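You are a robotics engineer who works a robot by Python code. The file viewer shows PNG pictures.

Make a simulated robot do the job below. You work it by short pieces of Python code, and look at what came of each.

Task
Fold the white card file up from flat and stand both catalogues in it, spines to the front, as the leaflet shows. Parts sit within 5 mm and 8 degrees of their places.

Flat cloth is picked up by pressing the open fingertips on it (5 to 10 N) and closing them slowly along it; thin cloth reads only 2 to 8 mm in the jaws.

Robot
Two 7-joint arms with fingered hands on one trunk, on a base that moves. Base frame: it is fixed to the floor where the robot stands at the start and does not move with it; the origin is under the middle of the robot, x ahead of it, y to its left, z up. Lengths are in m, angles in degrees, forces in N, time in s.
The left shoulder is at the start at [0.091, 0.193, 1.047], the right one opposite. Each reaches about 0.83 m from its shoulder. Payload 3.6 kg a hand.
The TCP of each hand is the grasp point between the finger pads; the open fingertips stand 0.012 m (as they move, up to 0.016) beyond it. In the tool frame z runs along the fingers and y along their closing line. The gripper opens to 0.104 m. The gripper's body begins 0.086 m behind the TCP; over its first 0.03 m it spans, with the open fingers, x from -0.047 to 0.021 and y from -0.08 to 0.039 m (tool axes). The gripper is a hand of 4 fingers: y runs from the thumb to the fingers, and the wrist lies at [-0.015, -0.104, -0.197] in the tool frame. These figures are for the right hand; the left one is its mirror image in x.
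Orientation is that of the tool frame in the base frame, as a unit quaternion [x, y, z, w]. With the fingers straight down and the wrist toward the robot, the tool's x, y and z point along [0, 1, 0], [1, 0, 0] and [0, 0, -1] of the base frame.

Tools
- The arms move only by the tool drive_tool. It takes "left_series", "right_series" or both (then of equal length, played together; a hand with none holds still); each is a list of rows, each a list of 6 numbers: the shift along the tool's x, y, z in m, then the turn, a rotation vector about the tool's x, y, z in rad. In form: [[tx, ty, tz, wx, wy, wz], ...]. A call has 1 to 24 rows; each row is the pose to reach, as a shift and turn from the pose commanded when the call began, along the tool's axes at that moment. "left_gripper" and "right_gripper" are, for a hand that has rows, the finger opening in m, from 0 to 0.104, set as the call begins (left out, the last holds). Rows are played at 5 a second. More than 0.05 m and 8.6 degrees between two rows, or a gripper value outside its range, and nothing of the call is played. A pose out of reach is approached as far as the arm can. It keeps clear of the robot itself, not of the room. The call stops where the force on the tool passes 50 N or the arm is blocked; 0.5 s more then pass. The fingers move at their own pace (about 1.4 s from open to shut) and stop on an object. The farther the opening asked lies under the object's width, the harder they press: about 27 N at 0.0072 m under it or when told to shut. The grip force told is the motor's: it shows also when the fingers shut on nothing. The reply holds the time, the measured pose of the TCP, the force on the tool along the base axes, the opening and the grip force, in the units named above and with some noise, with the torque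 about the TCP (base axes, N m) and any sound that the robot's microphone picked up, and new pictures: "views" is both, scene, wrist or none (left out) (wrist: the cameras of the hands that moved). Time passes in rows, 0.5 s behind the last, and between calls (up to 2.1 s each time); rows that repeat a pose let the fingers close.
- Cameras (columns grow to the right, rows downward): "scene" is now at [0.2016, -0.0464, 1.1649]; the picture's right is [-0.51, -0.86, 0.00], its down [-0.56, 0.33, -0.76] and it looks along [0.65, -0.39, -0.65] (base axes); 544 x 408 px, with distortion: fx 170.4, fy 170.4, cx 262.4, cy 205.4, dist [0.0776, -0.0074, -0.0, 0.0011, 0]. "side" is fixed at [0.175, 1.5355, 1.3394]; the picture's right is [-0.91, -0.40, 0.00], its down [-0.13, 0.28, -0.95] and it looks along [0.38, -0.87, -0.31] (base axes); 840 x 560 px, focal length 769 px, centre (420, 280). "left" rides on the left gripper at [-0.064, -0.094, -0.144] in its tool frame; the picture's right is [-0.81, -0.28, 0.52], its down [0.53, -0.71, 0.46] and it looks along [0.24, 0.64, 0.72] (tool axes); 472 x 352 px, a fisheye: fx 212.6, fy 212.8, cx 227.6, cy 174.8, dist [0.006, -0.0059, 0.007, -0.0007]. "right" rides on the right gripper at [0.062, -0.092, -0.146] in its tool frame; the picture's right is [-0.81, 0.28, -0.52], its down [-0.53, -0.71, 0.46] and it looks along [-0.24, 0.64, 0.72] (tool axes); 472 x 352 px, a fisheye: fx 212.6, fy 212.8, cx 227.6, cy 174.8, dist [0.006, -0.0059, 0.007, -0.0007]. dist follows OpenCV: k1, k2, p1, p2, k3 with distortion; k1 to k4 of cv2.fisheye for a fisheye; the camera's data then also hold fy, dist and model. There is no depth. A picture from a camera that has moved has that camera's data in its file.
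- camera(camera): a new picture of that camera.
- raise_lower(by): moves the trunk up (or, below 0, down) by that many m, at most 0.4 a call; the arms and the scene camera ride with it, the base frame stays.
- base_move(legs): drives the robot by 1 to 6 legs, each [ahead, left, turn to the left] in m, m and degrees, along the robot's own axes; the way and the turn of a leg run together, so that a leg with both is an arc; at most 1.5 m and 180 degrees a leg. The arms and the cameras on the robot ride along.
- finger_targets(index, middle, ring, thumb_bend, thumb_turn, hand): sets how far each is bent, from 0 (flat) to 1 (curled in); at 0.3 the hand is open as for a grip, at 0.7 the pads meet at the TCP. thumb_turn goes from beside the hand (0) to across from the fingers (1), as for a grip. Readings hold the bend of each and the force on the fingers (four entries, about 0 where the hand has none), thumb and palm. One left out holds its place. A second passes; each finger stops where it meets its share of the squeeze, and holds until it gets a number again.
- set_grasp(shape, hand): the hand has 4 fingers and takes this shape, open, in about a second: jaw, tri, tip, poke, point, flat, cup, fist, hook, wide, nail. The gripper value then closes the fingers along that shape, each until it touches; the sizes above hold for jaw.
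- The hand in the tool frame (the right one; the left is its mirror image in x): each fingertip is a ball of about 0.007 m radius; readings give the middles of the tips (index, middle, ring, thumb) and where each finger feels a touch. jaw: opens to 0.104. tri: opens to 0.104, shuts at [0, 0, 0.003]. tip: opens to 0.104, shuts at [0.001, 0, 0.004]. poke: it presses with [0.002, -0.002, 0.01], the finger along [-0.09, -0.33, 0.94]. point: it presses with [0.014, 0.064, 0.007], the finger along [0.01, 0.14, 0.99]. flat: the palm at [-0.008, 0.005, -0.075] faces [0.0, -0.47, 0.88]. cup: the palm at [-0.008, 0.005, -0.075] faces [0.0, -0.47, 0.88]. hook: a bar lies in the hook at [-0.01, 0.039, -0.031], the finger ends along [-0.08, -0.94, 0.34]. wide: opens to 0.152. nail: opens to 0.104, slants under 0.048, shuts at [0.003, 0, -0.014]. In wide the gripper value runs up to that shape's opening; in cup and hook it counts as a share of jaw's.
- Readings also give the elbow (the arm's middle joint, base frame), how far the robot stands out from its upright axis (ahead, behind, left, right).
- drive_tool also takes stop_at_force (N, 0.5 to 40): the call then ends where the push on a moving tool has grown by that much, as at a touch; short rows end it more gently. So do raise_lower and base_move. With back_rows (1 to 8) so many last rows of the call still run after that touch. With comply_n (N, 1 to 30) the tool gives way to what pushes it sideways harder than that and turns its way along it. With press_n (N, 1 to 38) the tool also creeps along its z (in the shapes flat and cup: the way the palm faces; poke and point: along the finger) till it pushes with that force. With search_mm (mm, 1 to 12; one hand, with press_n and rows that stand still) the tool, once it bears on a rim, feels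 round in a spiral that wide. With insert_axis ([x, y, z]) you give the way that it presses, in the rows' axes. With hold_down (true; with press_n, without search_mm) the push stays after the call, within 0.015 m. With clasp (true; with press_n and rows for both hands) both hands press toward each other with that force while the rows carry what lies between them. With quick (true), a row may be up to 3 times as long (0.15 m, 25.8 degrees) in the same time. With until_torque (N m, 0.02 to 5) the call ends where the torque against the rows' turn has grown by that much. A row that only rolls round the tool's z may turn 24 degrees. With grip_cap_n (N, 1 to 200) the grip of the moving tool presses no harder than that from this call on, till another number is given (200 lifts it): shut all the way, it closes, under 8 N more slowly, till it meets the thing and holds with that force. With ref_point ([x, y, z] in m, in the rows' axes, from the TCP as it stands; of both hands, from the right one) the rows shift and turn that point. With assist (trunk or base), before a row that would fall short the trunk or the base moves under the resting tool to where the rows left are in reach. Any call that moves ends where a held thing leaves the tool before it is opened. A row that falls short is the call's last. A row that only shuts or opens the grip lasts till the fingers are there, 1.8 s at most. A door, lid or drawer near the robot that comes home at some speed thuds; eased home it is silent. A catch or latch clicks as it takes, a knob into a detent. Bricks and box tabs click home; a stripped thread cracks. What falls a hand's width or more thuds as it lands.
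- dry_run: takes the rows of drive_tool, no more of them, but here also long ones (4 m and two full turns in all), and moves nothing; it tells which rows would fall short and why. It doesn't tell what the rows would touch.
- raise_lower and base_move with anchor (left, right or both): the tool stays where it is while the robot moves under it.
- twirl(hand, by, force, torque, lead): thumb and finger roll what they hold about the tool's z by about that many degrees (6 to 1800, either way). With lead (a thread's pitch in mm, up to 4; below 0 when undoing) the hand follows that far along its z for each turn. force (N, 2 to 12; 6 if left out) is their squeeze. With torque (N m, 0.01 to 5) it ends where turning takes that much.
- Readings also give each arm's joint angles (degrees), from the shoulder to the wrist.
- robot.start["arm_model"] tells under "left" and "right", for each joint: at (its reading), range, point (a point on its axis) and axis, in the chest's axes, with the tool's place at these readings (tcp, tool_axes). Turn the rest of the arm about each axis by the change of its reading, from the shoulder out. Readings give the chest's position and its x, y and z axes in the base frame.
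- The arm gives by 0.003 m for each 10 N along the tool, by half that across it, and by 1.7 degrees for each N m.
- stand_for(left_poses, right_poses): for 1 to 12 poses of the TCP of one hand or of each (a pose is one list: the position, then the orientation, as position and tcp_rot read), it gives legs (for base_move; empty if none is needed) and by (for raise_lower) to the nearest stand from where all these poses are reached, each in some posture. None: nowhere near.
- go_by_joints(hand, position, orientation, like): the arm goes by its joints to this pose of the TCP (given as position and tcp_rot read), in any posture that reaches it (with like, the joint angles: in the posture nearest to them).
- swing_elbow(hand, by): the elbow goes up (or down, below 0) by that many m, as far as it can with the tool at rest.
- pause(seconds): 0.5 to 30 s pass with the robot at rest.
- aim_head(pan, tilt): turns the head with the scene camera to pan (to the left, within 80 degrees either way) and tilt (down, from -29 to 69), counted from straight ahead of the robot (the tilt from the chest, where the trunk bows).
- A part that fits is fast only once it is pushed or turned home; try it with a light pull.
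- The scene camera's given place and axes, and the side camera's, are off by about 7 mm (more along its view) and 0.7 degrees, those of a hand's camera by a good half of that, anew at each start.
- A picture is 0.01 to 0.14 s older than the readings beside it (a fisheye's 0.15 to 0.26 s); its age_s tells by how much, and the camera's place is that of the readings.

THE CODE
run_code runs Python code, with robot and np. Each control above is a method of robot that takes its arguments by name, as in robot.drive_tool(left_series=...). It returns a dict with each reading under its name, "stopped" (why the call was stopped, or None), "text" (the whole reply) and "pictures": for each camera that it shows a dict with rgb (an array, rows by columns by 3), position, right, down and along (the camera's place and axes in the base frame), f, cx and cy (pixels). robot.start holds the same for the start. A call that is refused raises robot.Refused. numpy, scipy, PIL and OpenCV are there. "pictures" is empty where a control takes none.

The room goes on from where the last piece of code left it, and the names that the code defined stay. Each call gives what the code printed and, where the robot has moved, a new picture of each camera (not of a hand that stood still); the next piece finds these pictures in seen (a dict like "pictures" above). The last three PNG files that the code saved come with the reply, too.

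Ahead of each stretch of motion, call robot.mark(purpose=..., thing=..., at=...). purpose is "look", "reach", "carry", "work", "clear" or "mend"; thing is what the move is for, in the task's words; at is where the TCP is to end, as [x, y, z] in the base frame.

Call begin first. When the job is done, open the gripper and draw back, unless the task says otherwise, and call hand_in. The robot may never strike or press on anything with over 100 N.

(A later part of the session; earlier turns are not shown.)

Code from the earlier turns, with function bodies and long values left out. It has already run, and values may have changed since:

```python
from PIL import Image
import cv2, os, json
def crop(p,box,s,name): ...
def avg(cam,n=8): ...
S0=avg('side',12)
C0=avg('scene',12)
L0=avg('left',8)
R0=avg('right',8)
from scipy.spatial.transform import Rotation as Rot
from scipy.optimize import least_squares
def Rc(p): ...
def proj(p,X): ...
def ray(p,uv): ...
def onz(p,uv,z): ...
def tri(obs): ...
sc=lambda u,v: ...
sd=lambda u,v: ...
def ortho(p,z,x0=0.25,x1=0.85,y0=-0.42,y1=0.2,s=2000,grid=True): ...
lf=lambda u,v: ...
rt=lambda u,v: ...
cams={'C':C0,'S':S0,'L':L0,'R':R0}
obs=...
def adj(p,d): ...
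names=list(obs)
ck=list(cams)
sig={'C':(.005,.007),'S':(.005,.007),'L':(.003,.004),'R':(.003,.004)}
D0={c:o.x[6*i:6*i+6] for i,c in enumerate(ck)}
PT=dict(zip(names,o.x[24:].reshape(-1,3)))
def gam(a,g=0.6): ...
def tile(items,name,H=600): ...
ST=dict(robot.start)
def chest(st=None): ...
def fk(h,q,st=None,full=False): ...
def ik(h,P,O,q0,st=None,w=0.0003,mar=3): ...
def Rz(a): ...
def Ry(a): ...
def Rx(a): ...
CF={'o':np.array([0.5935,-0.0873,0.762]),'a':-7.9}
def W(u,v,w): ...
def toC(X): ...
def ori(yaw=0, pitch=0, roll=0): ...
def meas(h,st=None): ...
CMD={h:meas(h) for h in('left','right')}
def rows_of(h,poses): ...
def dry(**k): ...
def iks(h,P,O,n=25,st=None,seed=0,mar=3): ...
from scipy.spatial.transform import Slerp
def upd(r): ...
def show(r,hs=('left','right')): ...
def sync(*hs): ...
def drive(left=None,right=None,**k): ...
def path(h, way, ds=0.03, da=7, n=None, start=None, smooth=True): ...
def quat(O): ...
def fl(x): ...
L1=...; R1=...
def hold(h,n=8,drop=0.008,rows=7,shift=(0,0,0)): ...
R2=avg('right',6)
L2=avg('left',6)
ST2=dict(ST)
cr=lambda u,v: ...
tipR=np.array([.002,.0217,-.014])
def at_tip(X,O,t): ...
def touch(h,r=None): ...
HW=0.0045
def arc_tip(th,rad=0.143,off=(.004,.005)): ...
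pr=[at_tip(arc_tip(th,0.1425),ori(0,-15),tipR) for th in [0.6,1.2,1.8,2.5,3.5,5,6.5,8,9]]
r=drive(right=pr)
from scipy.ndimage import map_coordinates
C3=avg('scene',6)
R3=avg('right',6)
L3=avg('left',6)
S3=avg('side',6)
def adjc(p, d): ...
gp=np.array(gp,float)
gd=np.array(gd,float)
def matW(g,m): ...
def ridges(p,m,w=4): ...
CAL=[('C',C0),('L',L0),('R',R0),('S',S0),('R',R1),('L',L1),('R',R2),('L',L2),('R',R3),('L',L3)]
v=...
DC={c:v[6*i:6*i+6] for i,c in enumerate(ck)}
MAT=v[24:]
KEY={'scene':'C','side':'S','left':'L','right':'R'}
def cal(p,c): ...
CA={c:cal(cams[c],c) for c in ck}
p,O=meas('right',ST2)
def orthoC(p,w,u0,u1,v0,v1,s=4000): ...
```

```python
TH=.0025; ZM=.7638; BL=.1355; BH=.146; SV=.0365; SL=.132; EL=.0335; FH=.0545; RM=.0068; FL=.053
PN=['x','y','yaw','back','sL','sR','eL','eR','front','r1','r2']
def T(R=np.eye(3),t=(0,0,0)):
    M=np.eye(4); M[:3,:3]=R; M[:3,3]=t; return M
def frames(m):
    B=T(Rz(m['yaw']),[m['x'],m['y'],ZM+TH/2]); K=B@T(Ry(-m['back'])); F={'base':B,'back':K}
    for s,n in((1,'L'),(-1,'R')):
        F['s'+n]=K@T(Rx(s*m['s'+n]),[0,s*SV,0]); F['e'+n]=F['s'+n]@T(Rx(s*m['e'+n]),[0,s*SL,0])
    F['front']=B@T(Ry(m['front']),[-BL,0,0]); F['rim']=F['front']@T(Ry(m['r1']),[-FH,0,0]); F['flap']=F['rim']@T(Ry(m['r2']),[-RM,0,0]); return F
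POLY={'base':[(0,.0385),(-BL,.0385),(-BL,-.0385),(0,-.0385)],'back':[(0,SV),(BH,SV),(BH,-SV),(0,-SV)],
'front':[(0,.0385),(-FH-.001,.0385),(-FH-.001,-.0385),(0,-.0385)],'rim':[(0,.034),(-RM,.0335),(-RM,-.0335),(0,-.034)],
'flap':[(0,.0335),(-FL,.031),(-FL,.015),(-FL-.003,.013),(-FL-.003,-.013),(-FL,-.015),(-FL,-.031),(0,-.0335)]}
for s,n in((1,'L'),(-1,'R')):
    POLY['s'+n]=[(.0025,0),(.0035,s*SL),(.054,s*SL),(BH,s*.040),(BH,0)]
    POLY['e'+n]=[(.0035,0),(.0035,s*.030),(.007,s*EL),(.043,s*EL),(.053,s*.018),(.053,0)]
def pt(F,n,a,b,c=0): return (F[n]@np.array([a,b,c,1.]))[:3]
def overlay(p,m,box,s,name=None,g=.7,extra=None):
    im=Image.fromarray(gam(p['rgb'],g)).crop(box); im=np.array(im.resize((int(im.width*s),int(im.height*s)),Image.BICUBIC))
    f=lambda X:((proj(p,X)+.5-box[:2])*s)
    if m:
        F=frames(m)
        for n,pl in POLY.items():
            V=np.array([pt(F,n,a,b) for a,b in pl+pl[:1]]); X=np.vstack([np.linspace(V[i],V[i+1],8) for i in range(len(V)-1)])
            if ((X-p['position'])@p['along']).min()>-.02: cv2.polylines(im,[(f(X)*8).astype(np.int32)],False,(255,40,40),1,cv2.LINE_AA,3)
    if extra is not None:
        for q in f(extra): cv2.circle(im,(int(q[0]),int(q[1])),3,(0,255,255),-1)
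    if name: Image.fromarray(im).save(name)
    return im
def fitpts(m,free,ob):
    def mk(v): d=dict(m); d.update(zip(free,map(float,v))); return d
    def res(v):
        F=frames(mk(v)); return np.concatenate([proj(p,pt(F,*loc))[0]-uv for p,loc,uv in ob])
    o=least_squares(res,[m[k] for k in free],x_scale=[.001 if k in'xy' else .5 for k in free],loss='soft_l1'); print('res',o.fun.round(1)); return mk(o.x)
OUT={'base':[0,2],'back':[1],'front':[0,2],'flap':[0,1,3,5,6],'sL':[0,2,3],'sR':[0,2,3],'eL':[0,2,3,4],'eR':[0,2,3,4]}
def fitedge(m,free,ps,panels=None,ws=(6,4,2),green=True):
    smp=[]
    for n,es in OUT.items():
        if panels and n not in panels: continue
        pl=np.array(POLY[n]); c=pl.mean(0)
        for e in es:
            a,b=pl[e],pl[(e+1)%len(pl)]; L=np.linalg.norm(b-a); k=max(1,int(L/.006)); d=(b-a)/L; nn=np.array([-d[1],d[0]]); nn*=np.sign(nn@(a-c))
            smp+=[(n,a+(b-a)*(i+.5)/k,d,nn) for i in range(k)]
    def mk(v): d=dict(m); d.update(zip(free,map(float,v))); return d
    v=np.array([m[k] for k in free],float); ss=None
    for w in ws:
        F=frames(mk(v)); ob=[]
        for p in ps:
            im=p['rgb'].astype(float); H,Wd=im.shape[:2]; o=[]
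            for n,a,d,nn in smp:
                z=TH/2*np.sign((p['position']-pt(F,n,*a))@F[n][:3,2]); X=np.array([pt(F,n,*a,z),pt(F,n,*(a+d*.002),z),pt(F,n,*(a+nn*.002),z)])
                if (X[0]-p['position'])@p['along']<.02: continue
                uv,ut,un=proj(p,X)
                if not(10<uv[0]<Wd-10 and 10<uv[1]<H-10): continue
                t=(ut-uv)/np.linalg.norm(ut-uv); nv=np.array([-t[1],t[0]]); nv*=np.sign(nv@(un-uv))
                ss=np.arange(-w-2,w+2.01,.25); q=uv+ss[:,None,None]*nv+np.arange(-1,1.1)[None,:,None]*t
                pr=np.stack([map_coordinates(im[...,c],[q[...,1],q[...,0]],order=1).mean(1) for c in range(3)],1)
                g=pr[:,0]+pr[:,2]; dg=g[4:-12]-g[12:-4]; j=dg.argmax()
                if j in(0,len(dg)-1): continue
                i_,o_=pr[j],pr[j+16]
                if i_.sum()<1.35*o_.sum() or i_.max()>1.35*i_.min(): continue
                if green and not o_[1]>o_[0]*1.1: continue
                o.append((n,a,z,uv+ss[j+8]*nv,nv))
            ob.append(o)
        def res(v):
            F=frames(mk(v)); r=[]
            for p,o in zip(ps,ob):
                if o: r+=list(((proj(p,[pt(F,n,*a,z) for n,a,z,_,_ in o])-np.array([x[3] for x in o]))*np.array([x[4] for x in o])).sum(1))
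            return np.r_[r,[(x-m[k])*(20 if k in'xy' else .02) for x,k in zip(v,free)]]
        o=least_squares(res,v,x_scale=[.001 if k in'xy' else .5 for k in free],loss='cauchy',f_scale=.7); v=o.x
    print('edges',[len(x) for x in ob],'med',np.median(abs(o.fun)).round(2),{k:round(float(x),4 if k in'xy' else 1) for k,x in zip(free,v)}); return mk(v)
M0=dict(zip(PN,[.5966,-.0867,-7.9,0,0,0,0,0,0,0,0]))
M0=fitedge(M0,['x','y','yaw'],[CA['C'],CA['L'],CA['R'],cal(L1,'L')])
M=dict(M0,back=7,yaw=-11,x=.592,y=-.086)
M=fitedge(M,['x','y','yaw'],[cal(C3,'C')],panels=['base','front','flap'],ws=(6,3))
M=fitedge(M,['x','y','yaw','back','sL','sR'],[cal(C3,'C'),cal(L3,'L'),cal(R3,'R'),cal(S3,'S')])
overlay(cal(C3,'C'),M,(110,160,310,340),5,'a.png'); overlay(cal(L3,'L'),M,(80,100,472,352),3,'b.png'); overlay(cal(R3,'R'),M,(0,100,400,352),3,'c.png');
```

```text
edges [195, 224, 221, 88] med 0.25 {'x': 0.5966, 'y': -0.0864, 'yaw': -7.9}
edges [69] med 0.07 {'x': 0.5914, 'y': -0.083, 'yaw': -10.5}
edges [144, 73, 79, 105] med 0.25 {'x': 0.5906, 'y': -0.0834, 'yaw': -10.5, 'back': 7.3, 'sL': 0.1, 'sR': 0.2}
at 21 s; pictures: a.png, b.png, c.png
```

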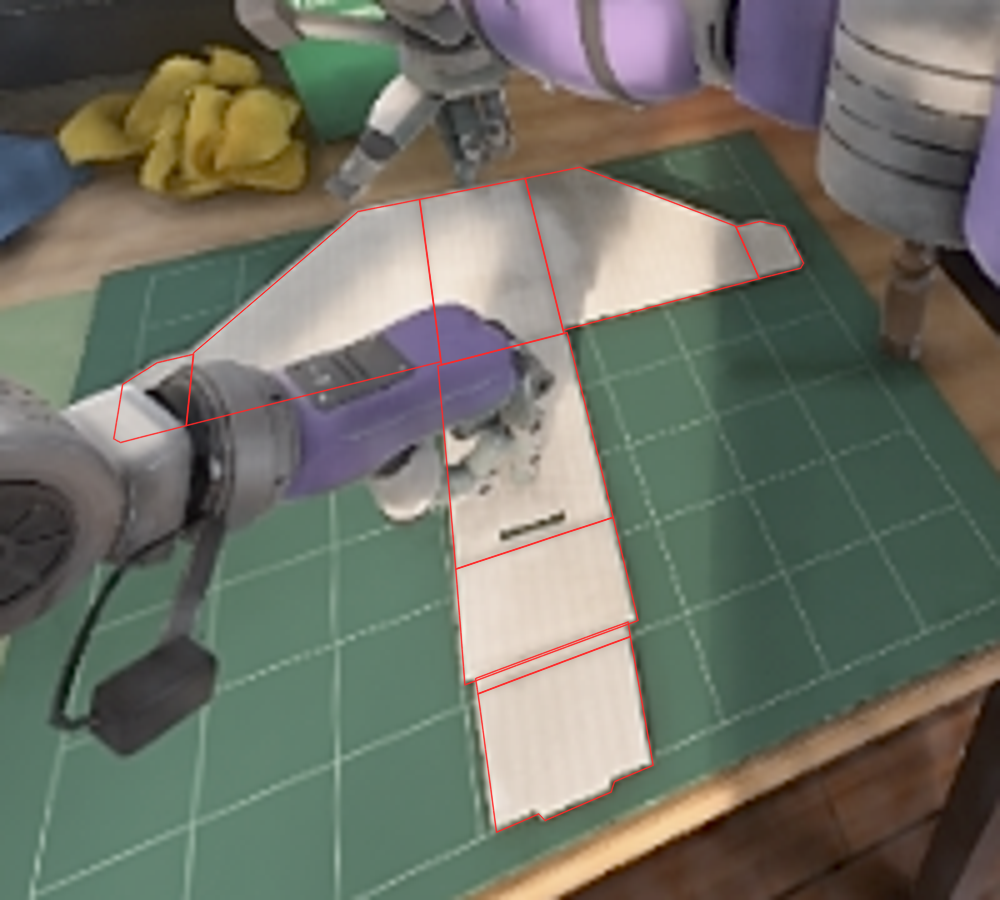

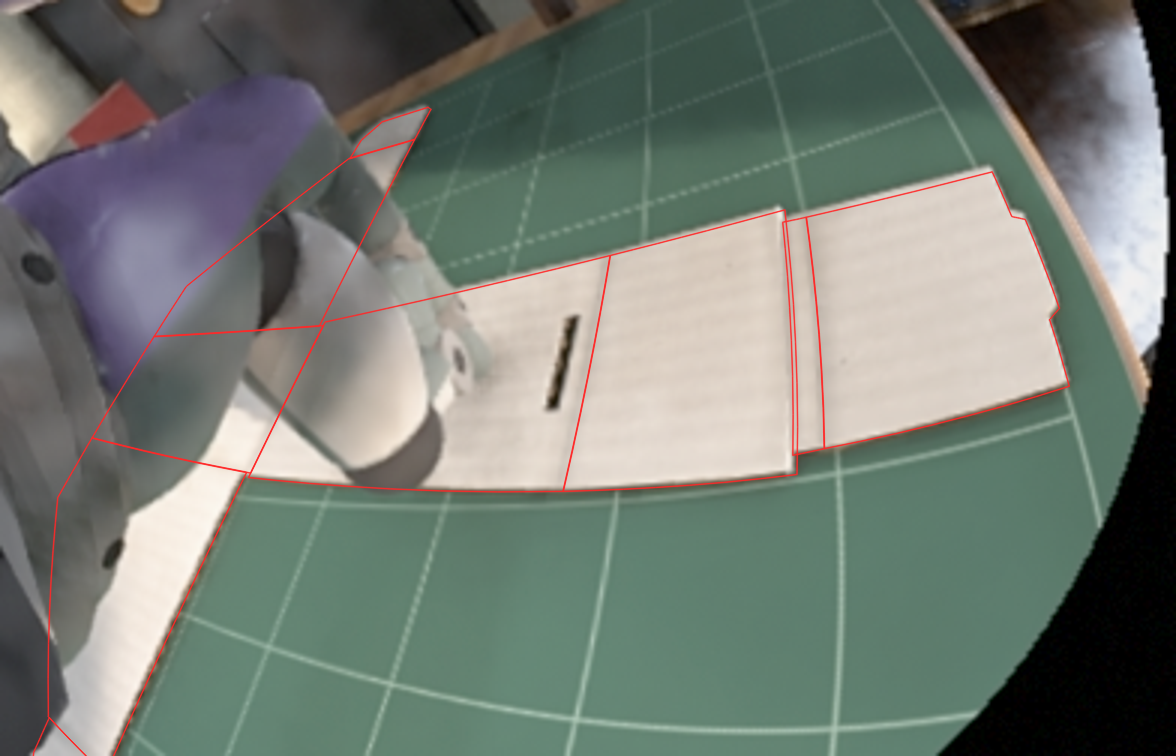

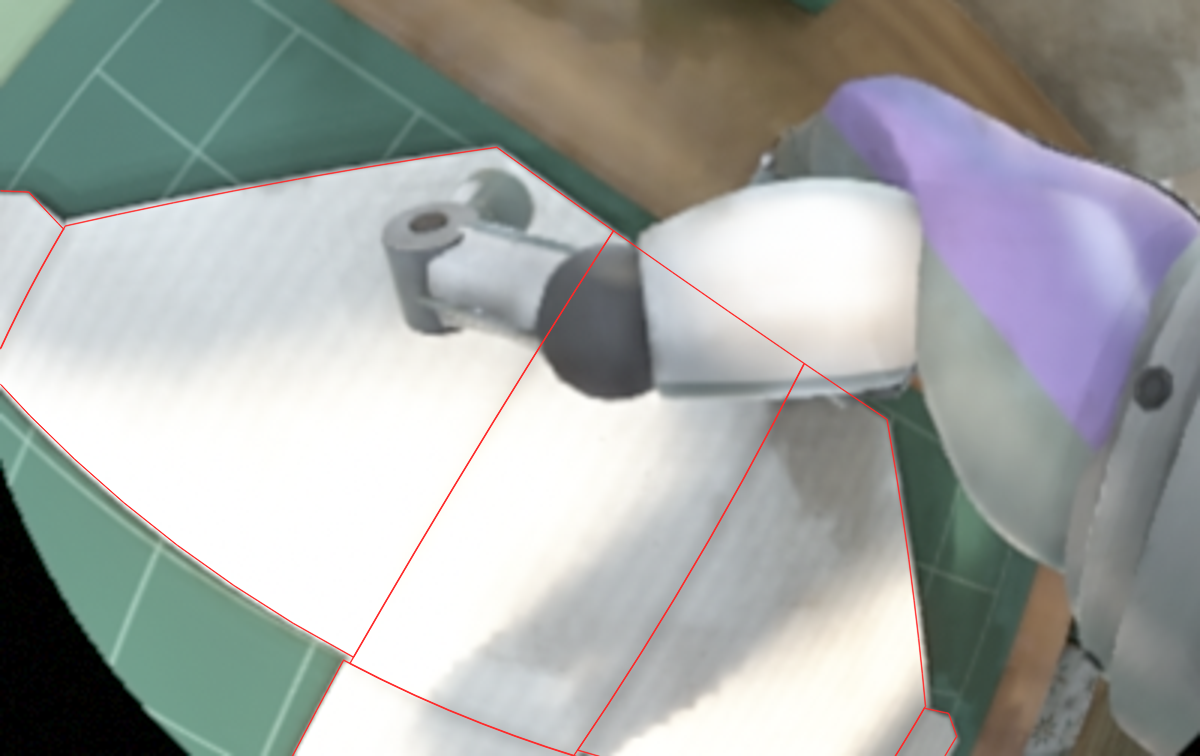

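```python
def setCF(m): CF['o']=np.array([m['x'],m['y'],ZM]); CF['a']=m['yaw']
setCF(M)
def arc_seg(h,c_tool,hinge,th1,O1,n,sgn=1):
    p,O=CMD[h]; c=toC(p+O@c_tool); d=np.array([sgn*(c[0]-hinge[0]),c[2]-hinge[1]]); rad=np.hypot(*d); th0=np.degrees(np.arctan2(d[1],d[0]))
    Os=Slerp([0,1],Rot.from_matrix([O,O1]))(np.linspace(0,1,n+1)[1:]).as_matrix(); ths=np.radians(np.linspace(th0,th1,n+1)[1:])
    ps=[at_tip(W(hinge[0]+sgn*rad*np.cos(t),c[1],hinge[1]+rad*np.sin(t)),Oi,c_tool) for t,Oi in zip(ths,Os)]
    tm=np.radians((th0+th1)/2); ax=O.T@Rz(CF['a'])@np.array([-sgn*np.cos(tm),0,-np.sin(tm)])
    print('from',round(th0,1),'rad',round(rad,4),'v',round(c[1],4)); return ps,fl(ax)
robot.mark(purpose='work',thing='fold the back wall up',at=fl(W(-.055,0,.14)))
for th,pit in [(30,-8),(55,-1),(80,5)]:
    ct=np.array(ST['right_touch'][0])
    ps,ax=arc_seg('right',ct,(0,TH/2),th,ori(2,pit),7)
    r=drive(right=ps,press_n=2,insert_axis=ax); show(r,['right']); print(touch('right',r))
    if r['right_finger forces'][0]<0.7 or r['stopped']: break
```

```text
from 7.1 rad 0.1459 v 0.0013
t 22.5 stopped: None {}
right tcp(card) [0.0986 0.0007 0.0697] cmd-meas [0. 0. 0.] ang 0.0 F(card) [ 0.2  0.  -0.2] gap 0.0641 grip 0.0 ff [0.1, 0.0, 0.1, 0.0, 0.1, 0.1]
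   tips(card) [[0.1223, 0.0031, 0.0793], [0.1011, -0.0076, 0.1172], [0.1004, -0.0244, 0.1253], [0.0865, 0.0653, 0.1126]] q [119.4, 22.9, -79.8, 69.1, 58.0, -78.2, 55.1]
[]
at 23 s; pictures: scene, right, side
```

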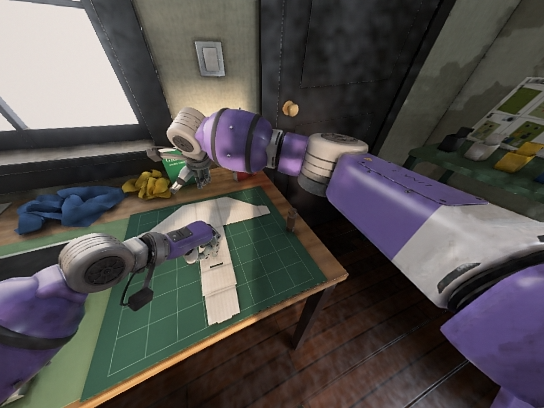

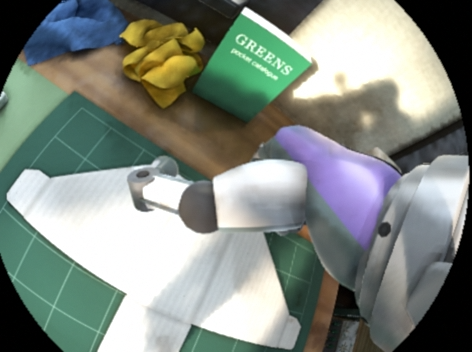

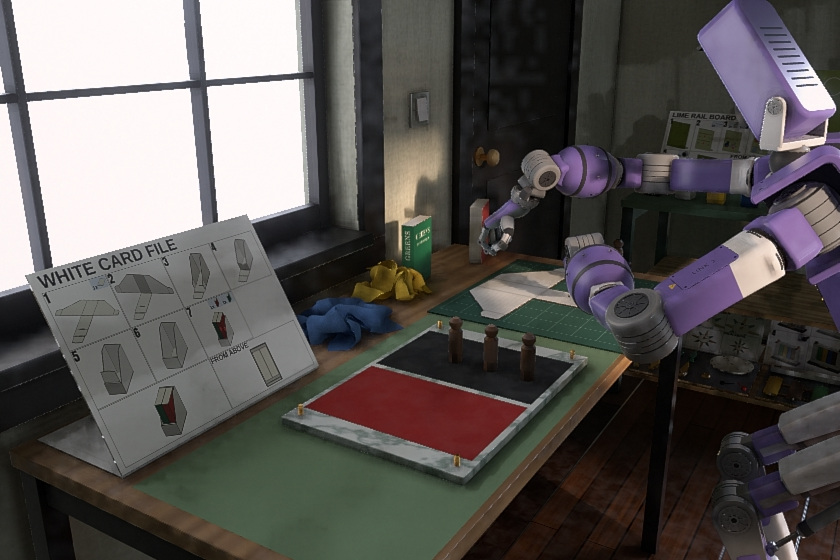

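```python
print(r['text'][-600:]); show(r,['left'])
def look(n=4,cs=('scene','side','left','right')): return {c:cal(avg(c,n),c) for c in cs}
V=look()
M=fitedge(dict(M,back=2),['x','y','yaw','back','sL','sR'],list(V.values()))
overlay(V['side'],M,(450,230,620,330),7,'a.png'); overlay(V['right'],M,(0,100,400,352),3,'c.png');
```

```text
0.0, 0.1, 0.0, 0.1, 0.1]
right_fingertips: [[0.0016, 0.0223, -0.0127], [-0.0085, -0.0042, -0.0473], [-0.0253, -0.0065, -0.0552], [0.0649, -0.0155, -0.0414]]
right_joint angles: [119.4, 22.9, -79.8, 69.1, 58.0, -78.2, 55.1]
right_elbow: [0.393, -0.2867, 1.0192]
right joints allow a turn about the tool's z of: [60.0, -70.0]
trunk travel left (down, up): [-0.275, 0.261]
robot x, y, heading: [-0.0017, -0.0027, -0.2]
stands out: [0.757, 0.289, 0.411, 0.36]
chest position: [0.0725, -0.0001, 1.0583]
chest axes: [[0.8146, 0.0, -0.58], [0.0, 1.0, 0.0], [0.58, 0.0, 0.8146]]
head pan, tilt: [-30.8, 40.7]
t 22.5 stopped: None {}
left tcp(card) [-0.0953 -0.0026  0.0119] cmd-meas [-0.0019 -0.0001  0.0013] ang 0.2 F(card) [-0.4 -1.4  9.9] gap 0.0 grip 0.0 ff [9.0, 0.0, 0.0, 0.0, 0.1, 0.0]
   tips(card) [[-0.1012, 0.0005, 0.01], [-0.0969, 0.019, 0.0551], [-0.0856, 0.0314, 0.0611], [-0.1087, 0.0092, 0.0491]] q [86.7, 32.8, -64.0, 107.5, 70.3, -44.7, -12.3]
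edges [167, 138, 84, 115] med 0.25 {'x': 0.5898, 'y': -0.0837, 'yaw': -10.6, 'back': 0.5, 'sL': -0.0, 'sR': 0.6}
at 23 s; pictures: a.png, c.png
```

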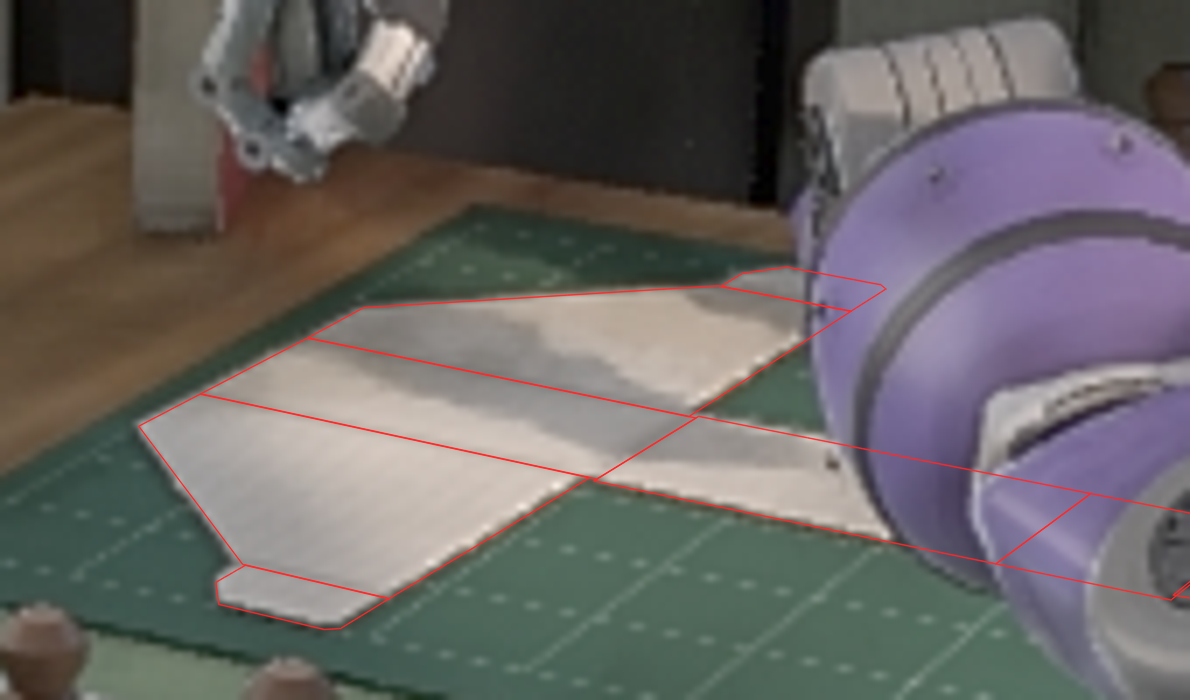

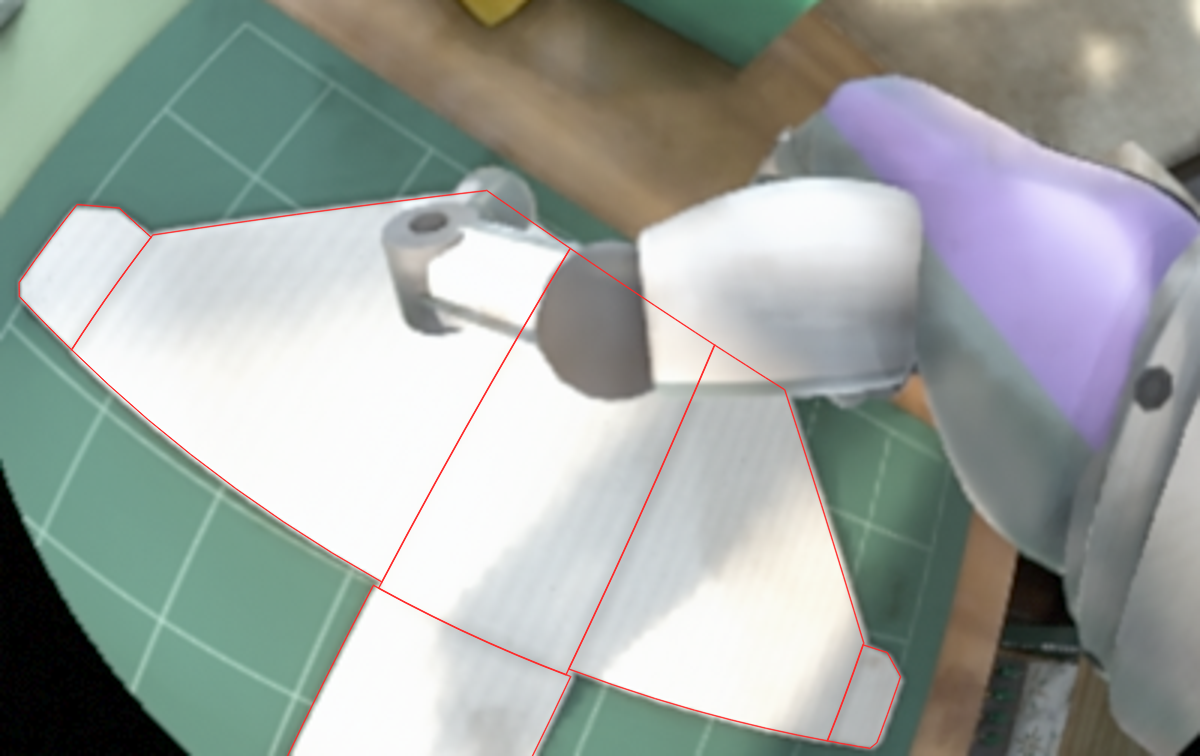

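```python
setCF(M); sync('left','right')
tipR=np.array(ST['right_fingertips'][0])
robot.mark(purpose='mend',thing='hold the base more firmly',at=fl(CMD['left'][0]))
r=hold('left',16,drop=0,rows=4); show(r,['left']); print(r['left_fingertips'][0])
O=ori(0,-15)
robot.mark(purpose='mend',thing='far edge of the back wall',at=fl(at_tip(W(.147,0,.0075),O,tipR)[0]))
pr=path('right',[at_tip(W(.152,0,.04),ori(0,-14),tipR),at_tip(W(.158,0,.018),O,tipR)],ds=.018)+[at_tip(W(.158,0,.0115),O,tipR)]
r=drive(right=pr); show(r,['right'])
pr=[at_tip(W(u,0,.0095),O,tipR) for u in [.158,.158,.158,.158,.156,.154,.152,.150,.148,.1465,.1465]]
r=drive(right=pr,press_n=2,insert_axis=fl(O.T@np.array([0,0,-1.]))); show(r); print(r['right_fingertips'][0],touch('right',r))
```

```text
t 23.7 stopped: None {}
left tcp(card) [-0.0954 -0.0035  0.013 ] cmd-meas [0. 0. 0.] ang 0.0 F(card) [-1.   0.1 15.2] gap 0.0 grip 0.1 ff [15.6, 0.1, 0.0, 0.0, 0.0, 0.1]
   tips(card) [[-0.1019, 0.0011, 0.01], [-0.0968, 0.0182, 0.0561], [-0.0855, 0.0306, 0.0621], [-0.1086, 0.0085, 0.0502]] q [86.5, 32.8, -63.9, 107.4, 70.3, -44.4, -12.4]
[-0.0037, -0.0077, 0.0003]
t 25.8 stopped: None {}
right tcp(card) [ 0.1365 -0.0009  0.0056] cmd-meas [-0.0034 -0.0007 -0.0006] ang 0.5 F(card) [-0.2 -0.4  1.1] gap 0.0641 grip 0.2 ff [0.0, 0.0, 0.1, 0.1, 0.1, 0.0]
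   tips(card) [[0.1614, 0.0007, 0.0119], [0.1451, -0.0095, 0.0523], [0.145, -0.0263, 0.0605], [0.1324, 0.0639, 0.0498]] q [116.0, 8.4, -77.4, 33.8, 62.7, -70.9, 37.4]
t 28.4 stopped: None {}
left tcp(card) [-0.0949 -0.0027  0.0127] cmd-meas [-0.0005 -0.0008  0.0003] ang 0.1 F(card) [-2.6 -0.1 15.3] gap 0.0 grip 0.0 ff [14.6, 0.0, 0.0, 0.0, 0.0, 0.1]
   tips(card) [[-0.1004, 0.0002, 0.0109], [-0.0964, 0.019, 0.0558], [-0.085, 0.0314, 0.0618], [-0.1082, 0.0093, 0.0499]] q [86.5, 32.9, -63.9, 107.4, 70.5, -44.5, -12.6]
right tcp(card) [ 0.1242 -0.0019  0.0011] cmd-meas [0. 0. 0.] ang 0.0 F(card) [2.2 0.4 3.2] gap 0.0644 grip 2.3 ff [3.9, 0.0, 0.0, 0.0, 0.0, 0.0]
   tips(card) [[0.1497, 0.0003, 0.0086], [0.1325, -0.0104, 0.0479], [0.1323, -0.0272, 0.0561], [0.12, 0.063, 0.0451]] q [114.6, 12.3, -77.8, 42.8, 61.1, -72.3, 42.4]
[0.0022, 0.0227, -0.0139] [[0.149, -0.0002, 0.0016], None, None, None]
at 28 s; pictures: scene, right, side
```

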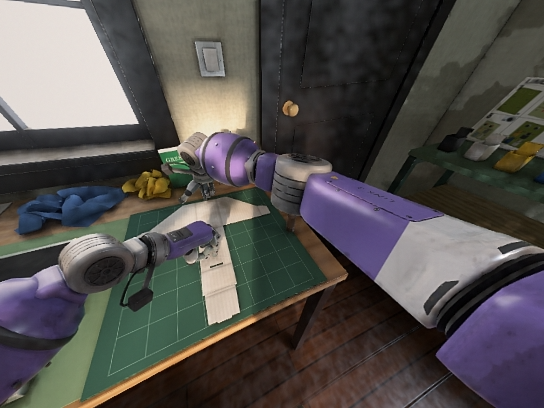

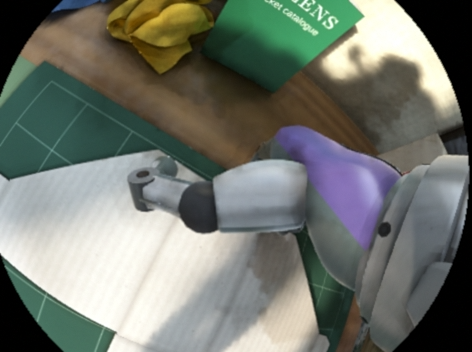

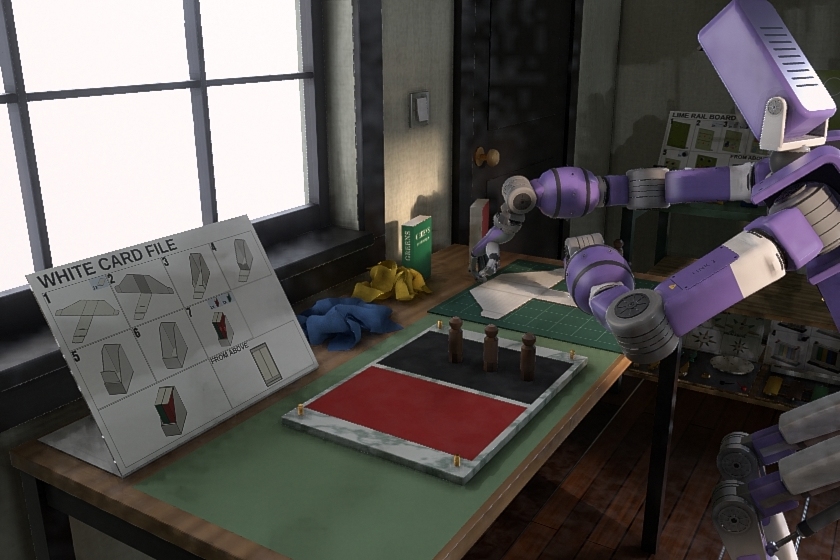

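```python
def arc_rel(h,c_tool,hinge,ths,dr,O1=None,sgn=1):
    # arc from the commanded pose; dr (list or number) = change of radius
    p,O=CMD[h]; c=toC(p+O@c_tool); d=np.array([sgn*(c[0]-hinge[0]),c[2]-hinge[1]]); rad=np.hypot(*d); n=len(ths)
    Os=[O]*n if O1 is None else Slerp([0,1],Rot.from_matrix([O,O1]))(np.linspace(0,1,n+1)[1:]).as_matrix()
    dr=np.broadcast_to(dr,n)
    return [at_tip(W(hinge[0]+sgn*(rad+e)*np.cos(t),c[1],hinge[1]+(rad+e)*np.sin(t)),Oi,c_tool) for t,Oi,e in zip(np.radians(ths),Os,dr)]
def polar(X,hinge=(0,TH/2),sgn=1): 
    d=np.array([sgn*(X[0]-hinge[0]),X[2]-hinge[1]]); return round(float(np.hypot(*d)),4),round(float(np.degrees(np.arctan2(d[1],d[0]))),1)
cN=np.array([.002,.0217,-.014])+ori(0,-15).T@Rz(CF['a'])@np.array([-.0053,0,-.0062])
print(cN,polar(toC(CMD['right'][0]+CMD['right'][1]@cN)))
robot.mark(purpose='work',thing='fold the back wall up',at=fl(W(.12,0,.03)))
ps=arc_rel('right',cN,(0,TH/2),[.45,.45,.8,1.3,2,3,4.2,5.6,7,8.5,10,11.5,13],[-.0012,-.0025]+[-.003]*11)
r=drive(right=ps); show(r); print(r['right_fingertips'][0],touch('right',r))
```

```text
[ 0.002   0.0182 -0.0066] (0.1435, 0.6)
t 31.3 stopped: None {}
left tcp(card) [-0.0949 -0.004   0.0114] cmd-meas [-0.0004  0.0005  0.0016] ang 0.3 F(card) [-1.  -2.5 16. ] gap 0.0 grip 0.0 ff [15.9, 0.0, 0.1, 0.1, 0.0, 0.0]
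   tips(card) [[-0.1013, 0.0004, 0.0097], [-0.0965, 0.0178, 0.0544], [-0.0851, 0.0302, 0.0604], [-0.1083, 0.0081, 0.0485]] q [86.5, 32.8, -63.9, 107.4, 70.4, -44.4, -12.5]
right tcp(card) [ 0.1192 -0.0015  0.0294] cmd-meas [-0.0016 -0.0004  0.0018] ang 0.1 F(card) [ 4.2  0.3 -0.2] gap 0.0667 grip 2.4 ff [4.3, 0.1, 0.1, 0.0, 0.0, 0.1]
   tips(card) [[0.1476, 0.0012, 0.0338], [0.1276, -0.0099, 0.0762], [0.1274, -0.0267, 0.0844], [0.1151, 0.0635, 0.0733]] q [116.6, 14.5, -76.7, 48.0, 61.2, -76.5, 44.2]
[0.0027, 0.0262, -0.0117] [[0.1425, -0.0043, 0.0306], None, None, None]
at 31 s; pictures: scene, right, side
```

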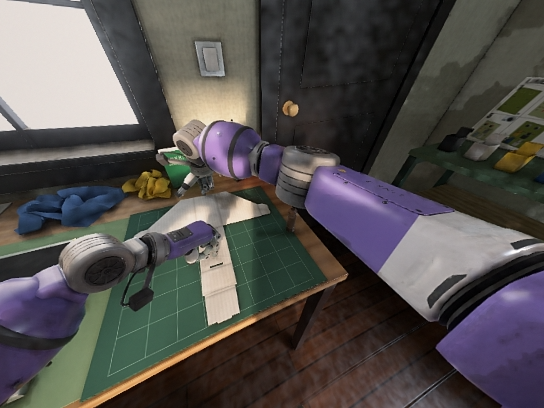

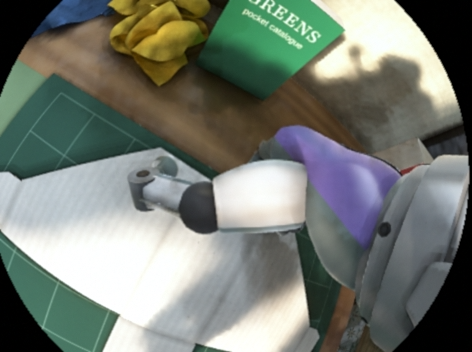

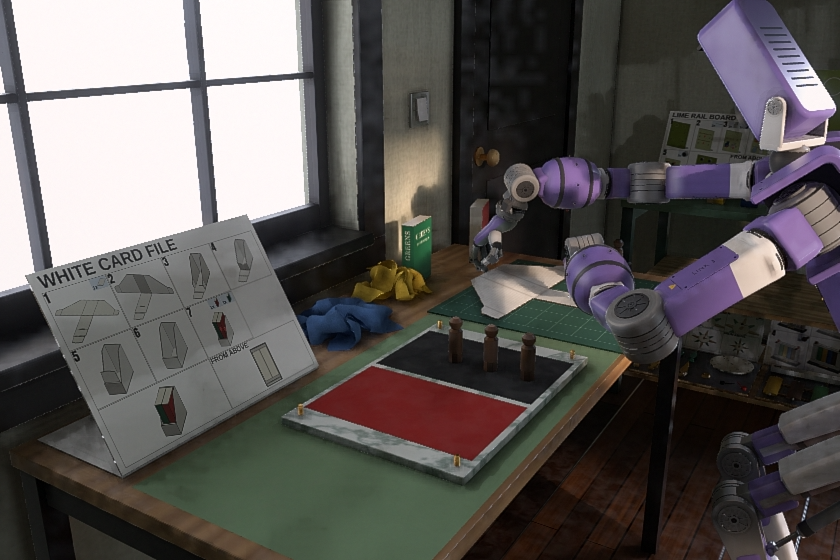

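```python
def rad_t(r,th,h='right',sgn=1):
    F=np.array(r.get(h+'_mean force',r[h+'_ft_force']))@Rz(CF['a']); t=np.radians(th)
    return round(float(sgn*F[0]*np.cos(t)+F[2]*np.sin(t)),2),round(float(-sgn*F[0]*np.sin(t)+F[2]*np.cos(t)),2)
robot.mark(purpose='work',thing='fold the back wall up',at=fl(W(.07,0,.11)))
th=13; f=4.3
for th1 in [25,37,49]:
    dr=np.clip((f-5)*.0004,-.001,.0015)
    ps=arc_rel('right',cN,(0,TH/2),np.linspace(th,th1,8)[1:],np.linspace(0,dr,8)[1:]); th=th1
    r=drive(right=ps); f=r['right_finger forces'][0]; t=touch('right',r)
    print(th,'f',f,'rad/tan',rad_t(r,th),r['right_fingertips'][0],t[:1],polar(t[0]) if t else None,'cmd r',polar(toC(CMD['right'][0]+CMD['right'][1]@cN)))
    if f<1.5 or r['stopped']: break
show(r)
```

```text
25 f 6.2 rad/tan (6.59, -1.42) [0.0022, 0.0268, -0.0128] [[0.1326, -0.0012, 0.0558]] (0.1434, 22.4) cmd r (0.1402, 25.0)
37 f 6.4 rad/tan (6.63, -0.99) [0.0023, 0.0263, -0.0134] [[0.1184, 0.0031, 0.0842]] (0.1446, 35.0) cmd r (0.1407, 37.0)
49 f 7.3 rad/tan (7.52, -0.42) [0.0026, 0.025, -0.0142] [[0.0968, 0.0023, 0.1074]] (0.1437, 47.6) cmd r (0.1412, 49.0)
t 36.7 stopped: None {}
left tcp(card) [-0.0952 -0.0039  0.0114] cmd-meas [-0.0002  0.0005  0.0016] ang 0.2 F(card) [-0.8 -1.4 15.8] gap 0.0 grip 0.1 ff [15.8, 0.0, 0.0, 0.1, 0.0, 0.1]
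   tips(card) [[-0.1015, 0.0004, 0.0097], [-0.0967, 0.0178, 0.0545], [-0.0854, 0.0303, 0.0605], [-0.1085, 0.008, 0.0486]] q [86.4, 32.8, -63.9, 107.3, 70.4, -44.3, -12.6]
right tcp(card) [ 0.0755 -0.0026  0.106 ] cmd-meas [-0.0021  0.0007  0.0002] ang 0.3 F(card) [ 5.3 -0.3  5.4] gap 0.0651 grip 4.0 ff [7.3, 0.0, 0.1, 0.1, 0.1, 0.1]
   tips(card) [[0.1033, 0.0, 0.1133], [0.0836, -0.0111, 0.1528], [0.0834, -0.0279, 0.161], [0.0711, 0.0623, 0.1501]] q [121.7, 22.0, -75.0, 67.7, 63.7, -88.1, 53.5]
at 37 s; pictures: scene, right, side
```

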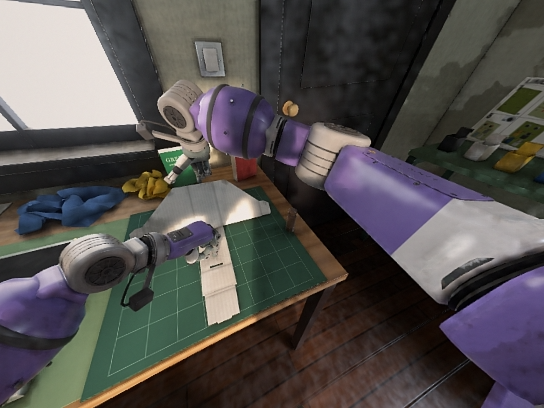

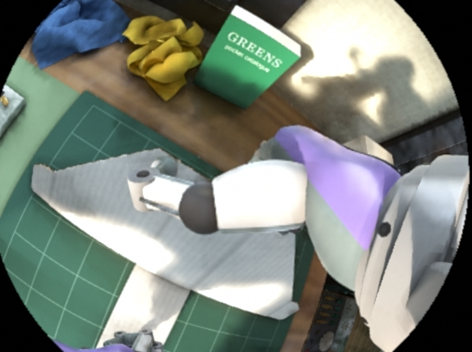

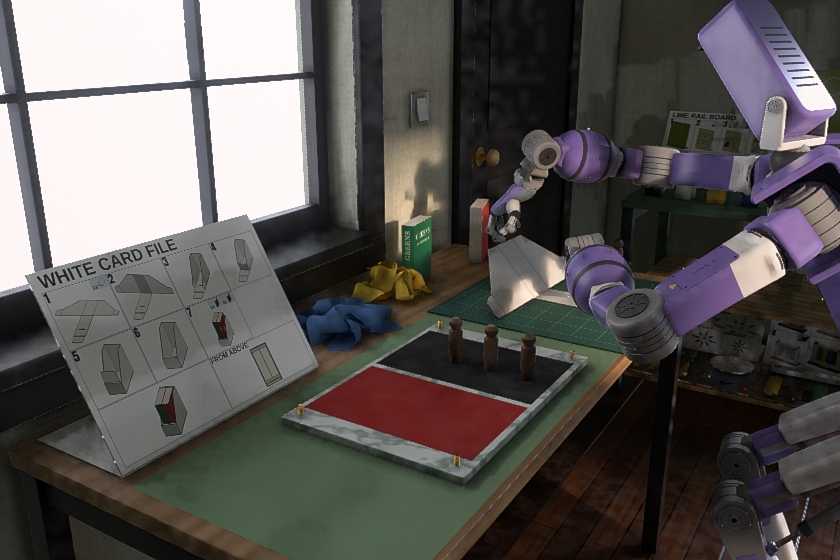

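```python
robot.mark(purpose='work',thing='fold the back wall up',at=fl(W(-.06,0,.135)))
for th1,pit in [(61,-12),(73,-8),(85,-4),(97,0),(108,3)]:
    dr=np.clip((f-5.5)*.0003,-.001,.0012)
    ps=arc_rel('right',cN,(0,TH/2),np.linspace(th,th1,7)[1:],np.linspace(0,dr,7)[1:],O1=ori(0,pit)); th=th1
    r=drive(right=ps); f=r['right_finger forces'][0]; t=touch('right',r)
    print(th,'f',f,'rad/tan',rad_t(r,th),r['right_fingertips'][0],t[:1],polar(t[0]) if t else None,'cmd r',polar(toC(CMD['right'][0]+CMD['right'][1]@cN)))
    if f<1.5 or r['stopped']: break
show(r)
V=look()
M=fitedge(dict(M,back=th),['x','y','yaw','back','sL','sR'],list(V.values()))
overlay(V['side'],M,(470,200,660,340),6,'a.png'); overlay(V['scene'],M,(110,140,310,340),5,'b.png'); overlay(V['right'],M,(0,50,400,352),3,'c.png');
```

```text
61 f 6.0 rad/tan (5.92, -1.19) [0.002, 0.0233, -0.0144] [[0.0725, 0.0051, 0.1257]] (0.144, 59.8) cmd r (0.1418, 61.0)
73 f 6.0 rad/tan (5.95, -0.98) [0.002, 0.0212, -0.0142] [[0.0421, 0.004, 0.1411]] (0.146, 73.2) cmd r (0.1419, 73.0)
85 f 6.0 rad/tan (5.3, -0.92) [0.0014, 0.0217, -0.0153] [[0.0122, 0.0048, 0.1451]] (0.1444, 85.2) cmd r (0.1421, 85.0)
97 f 5.6 rad/tan (4.89, -0.36) [0.0024, 0.021, -0.0147] [[-0.0183, 0.0041, 0.1463]] (0.1462, 97.2) cmd r (0.1422, 97.0)
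108 f 5.3 rad/tan (4.97, -0.89) [0.0028, 0.0199, -0.0146] [[-0.0454, 0.0044, 0.1393]] (0.1453, 108.2) cmd r (0.1423, 108.0)
t 44.7 stopped: None {}
left tcp(card) [-0.0951 -0.0035  0.0112] cmd-meas [-0.0002  0.0001  0.0018] ang 0.1 F(card) [-1.3 -1.1 13.9] gap 0.0 grip 0.1 ff [14.6, 0.0, 0.0, 0.1, 0.0, 0.1]
   tips(card) [[-0.1019, 0.0003, 0.0098], [-0.0967, 0.0182, 0.0543], [-0.0854, 0.0307, 0.0603], [-0.1085, 0.0085, 0.0483]] q [86.8, 32.8, -63.7, 107.6, 70.4, -44.7, -12.2]
right tcp(card) [-0.0617 -0.0012  0.1304] cmd-meas [-0.0001 -0.0006 -0.0014] ang 0.5 F(card) [-0.7 -1.8  5. ] gap 0.0621 grip 2.2 ff [5.3, 0.0, 0.0, 0.0, 0.2, 0.1]
   tips(card) [[-0.0427, 0.0014, 0.1461], [-0.0686, -0.0101, 0.1773], [-0.0714, -0.0269, 0.185], [-0.0795, 0.0634, 0.1713]] q [120.8, 34.8, -76.7, 120.5, 51.0, -102.1, 87.6]
edges [146, 74, 81, 103] med 0.27 {'x': 0.5907, 'y': -0.0833, 'yaw': -10.6, 'back': 107.9, 'sL': -0.0, 'sR': 0.1}
at 45 s; pictures: scene, right, side, a.png, b.png, c.png
```

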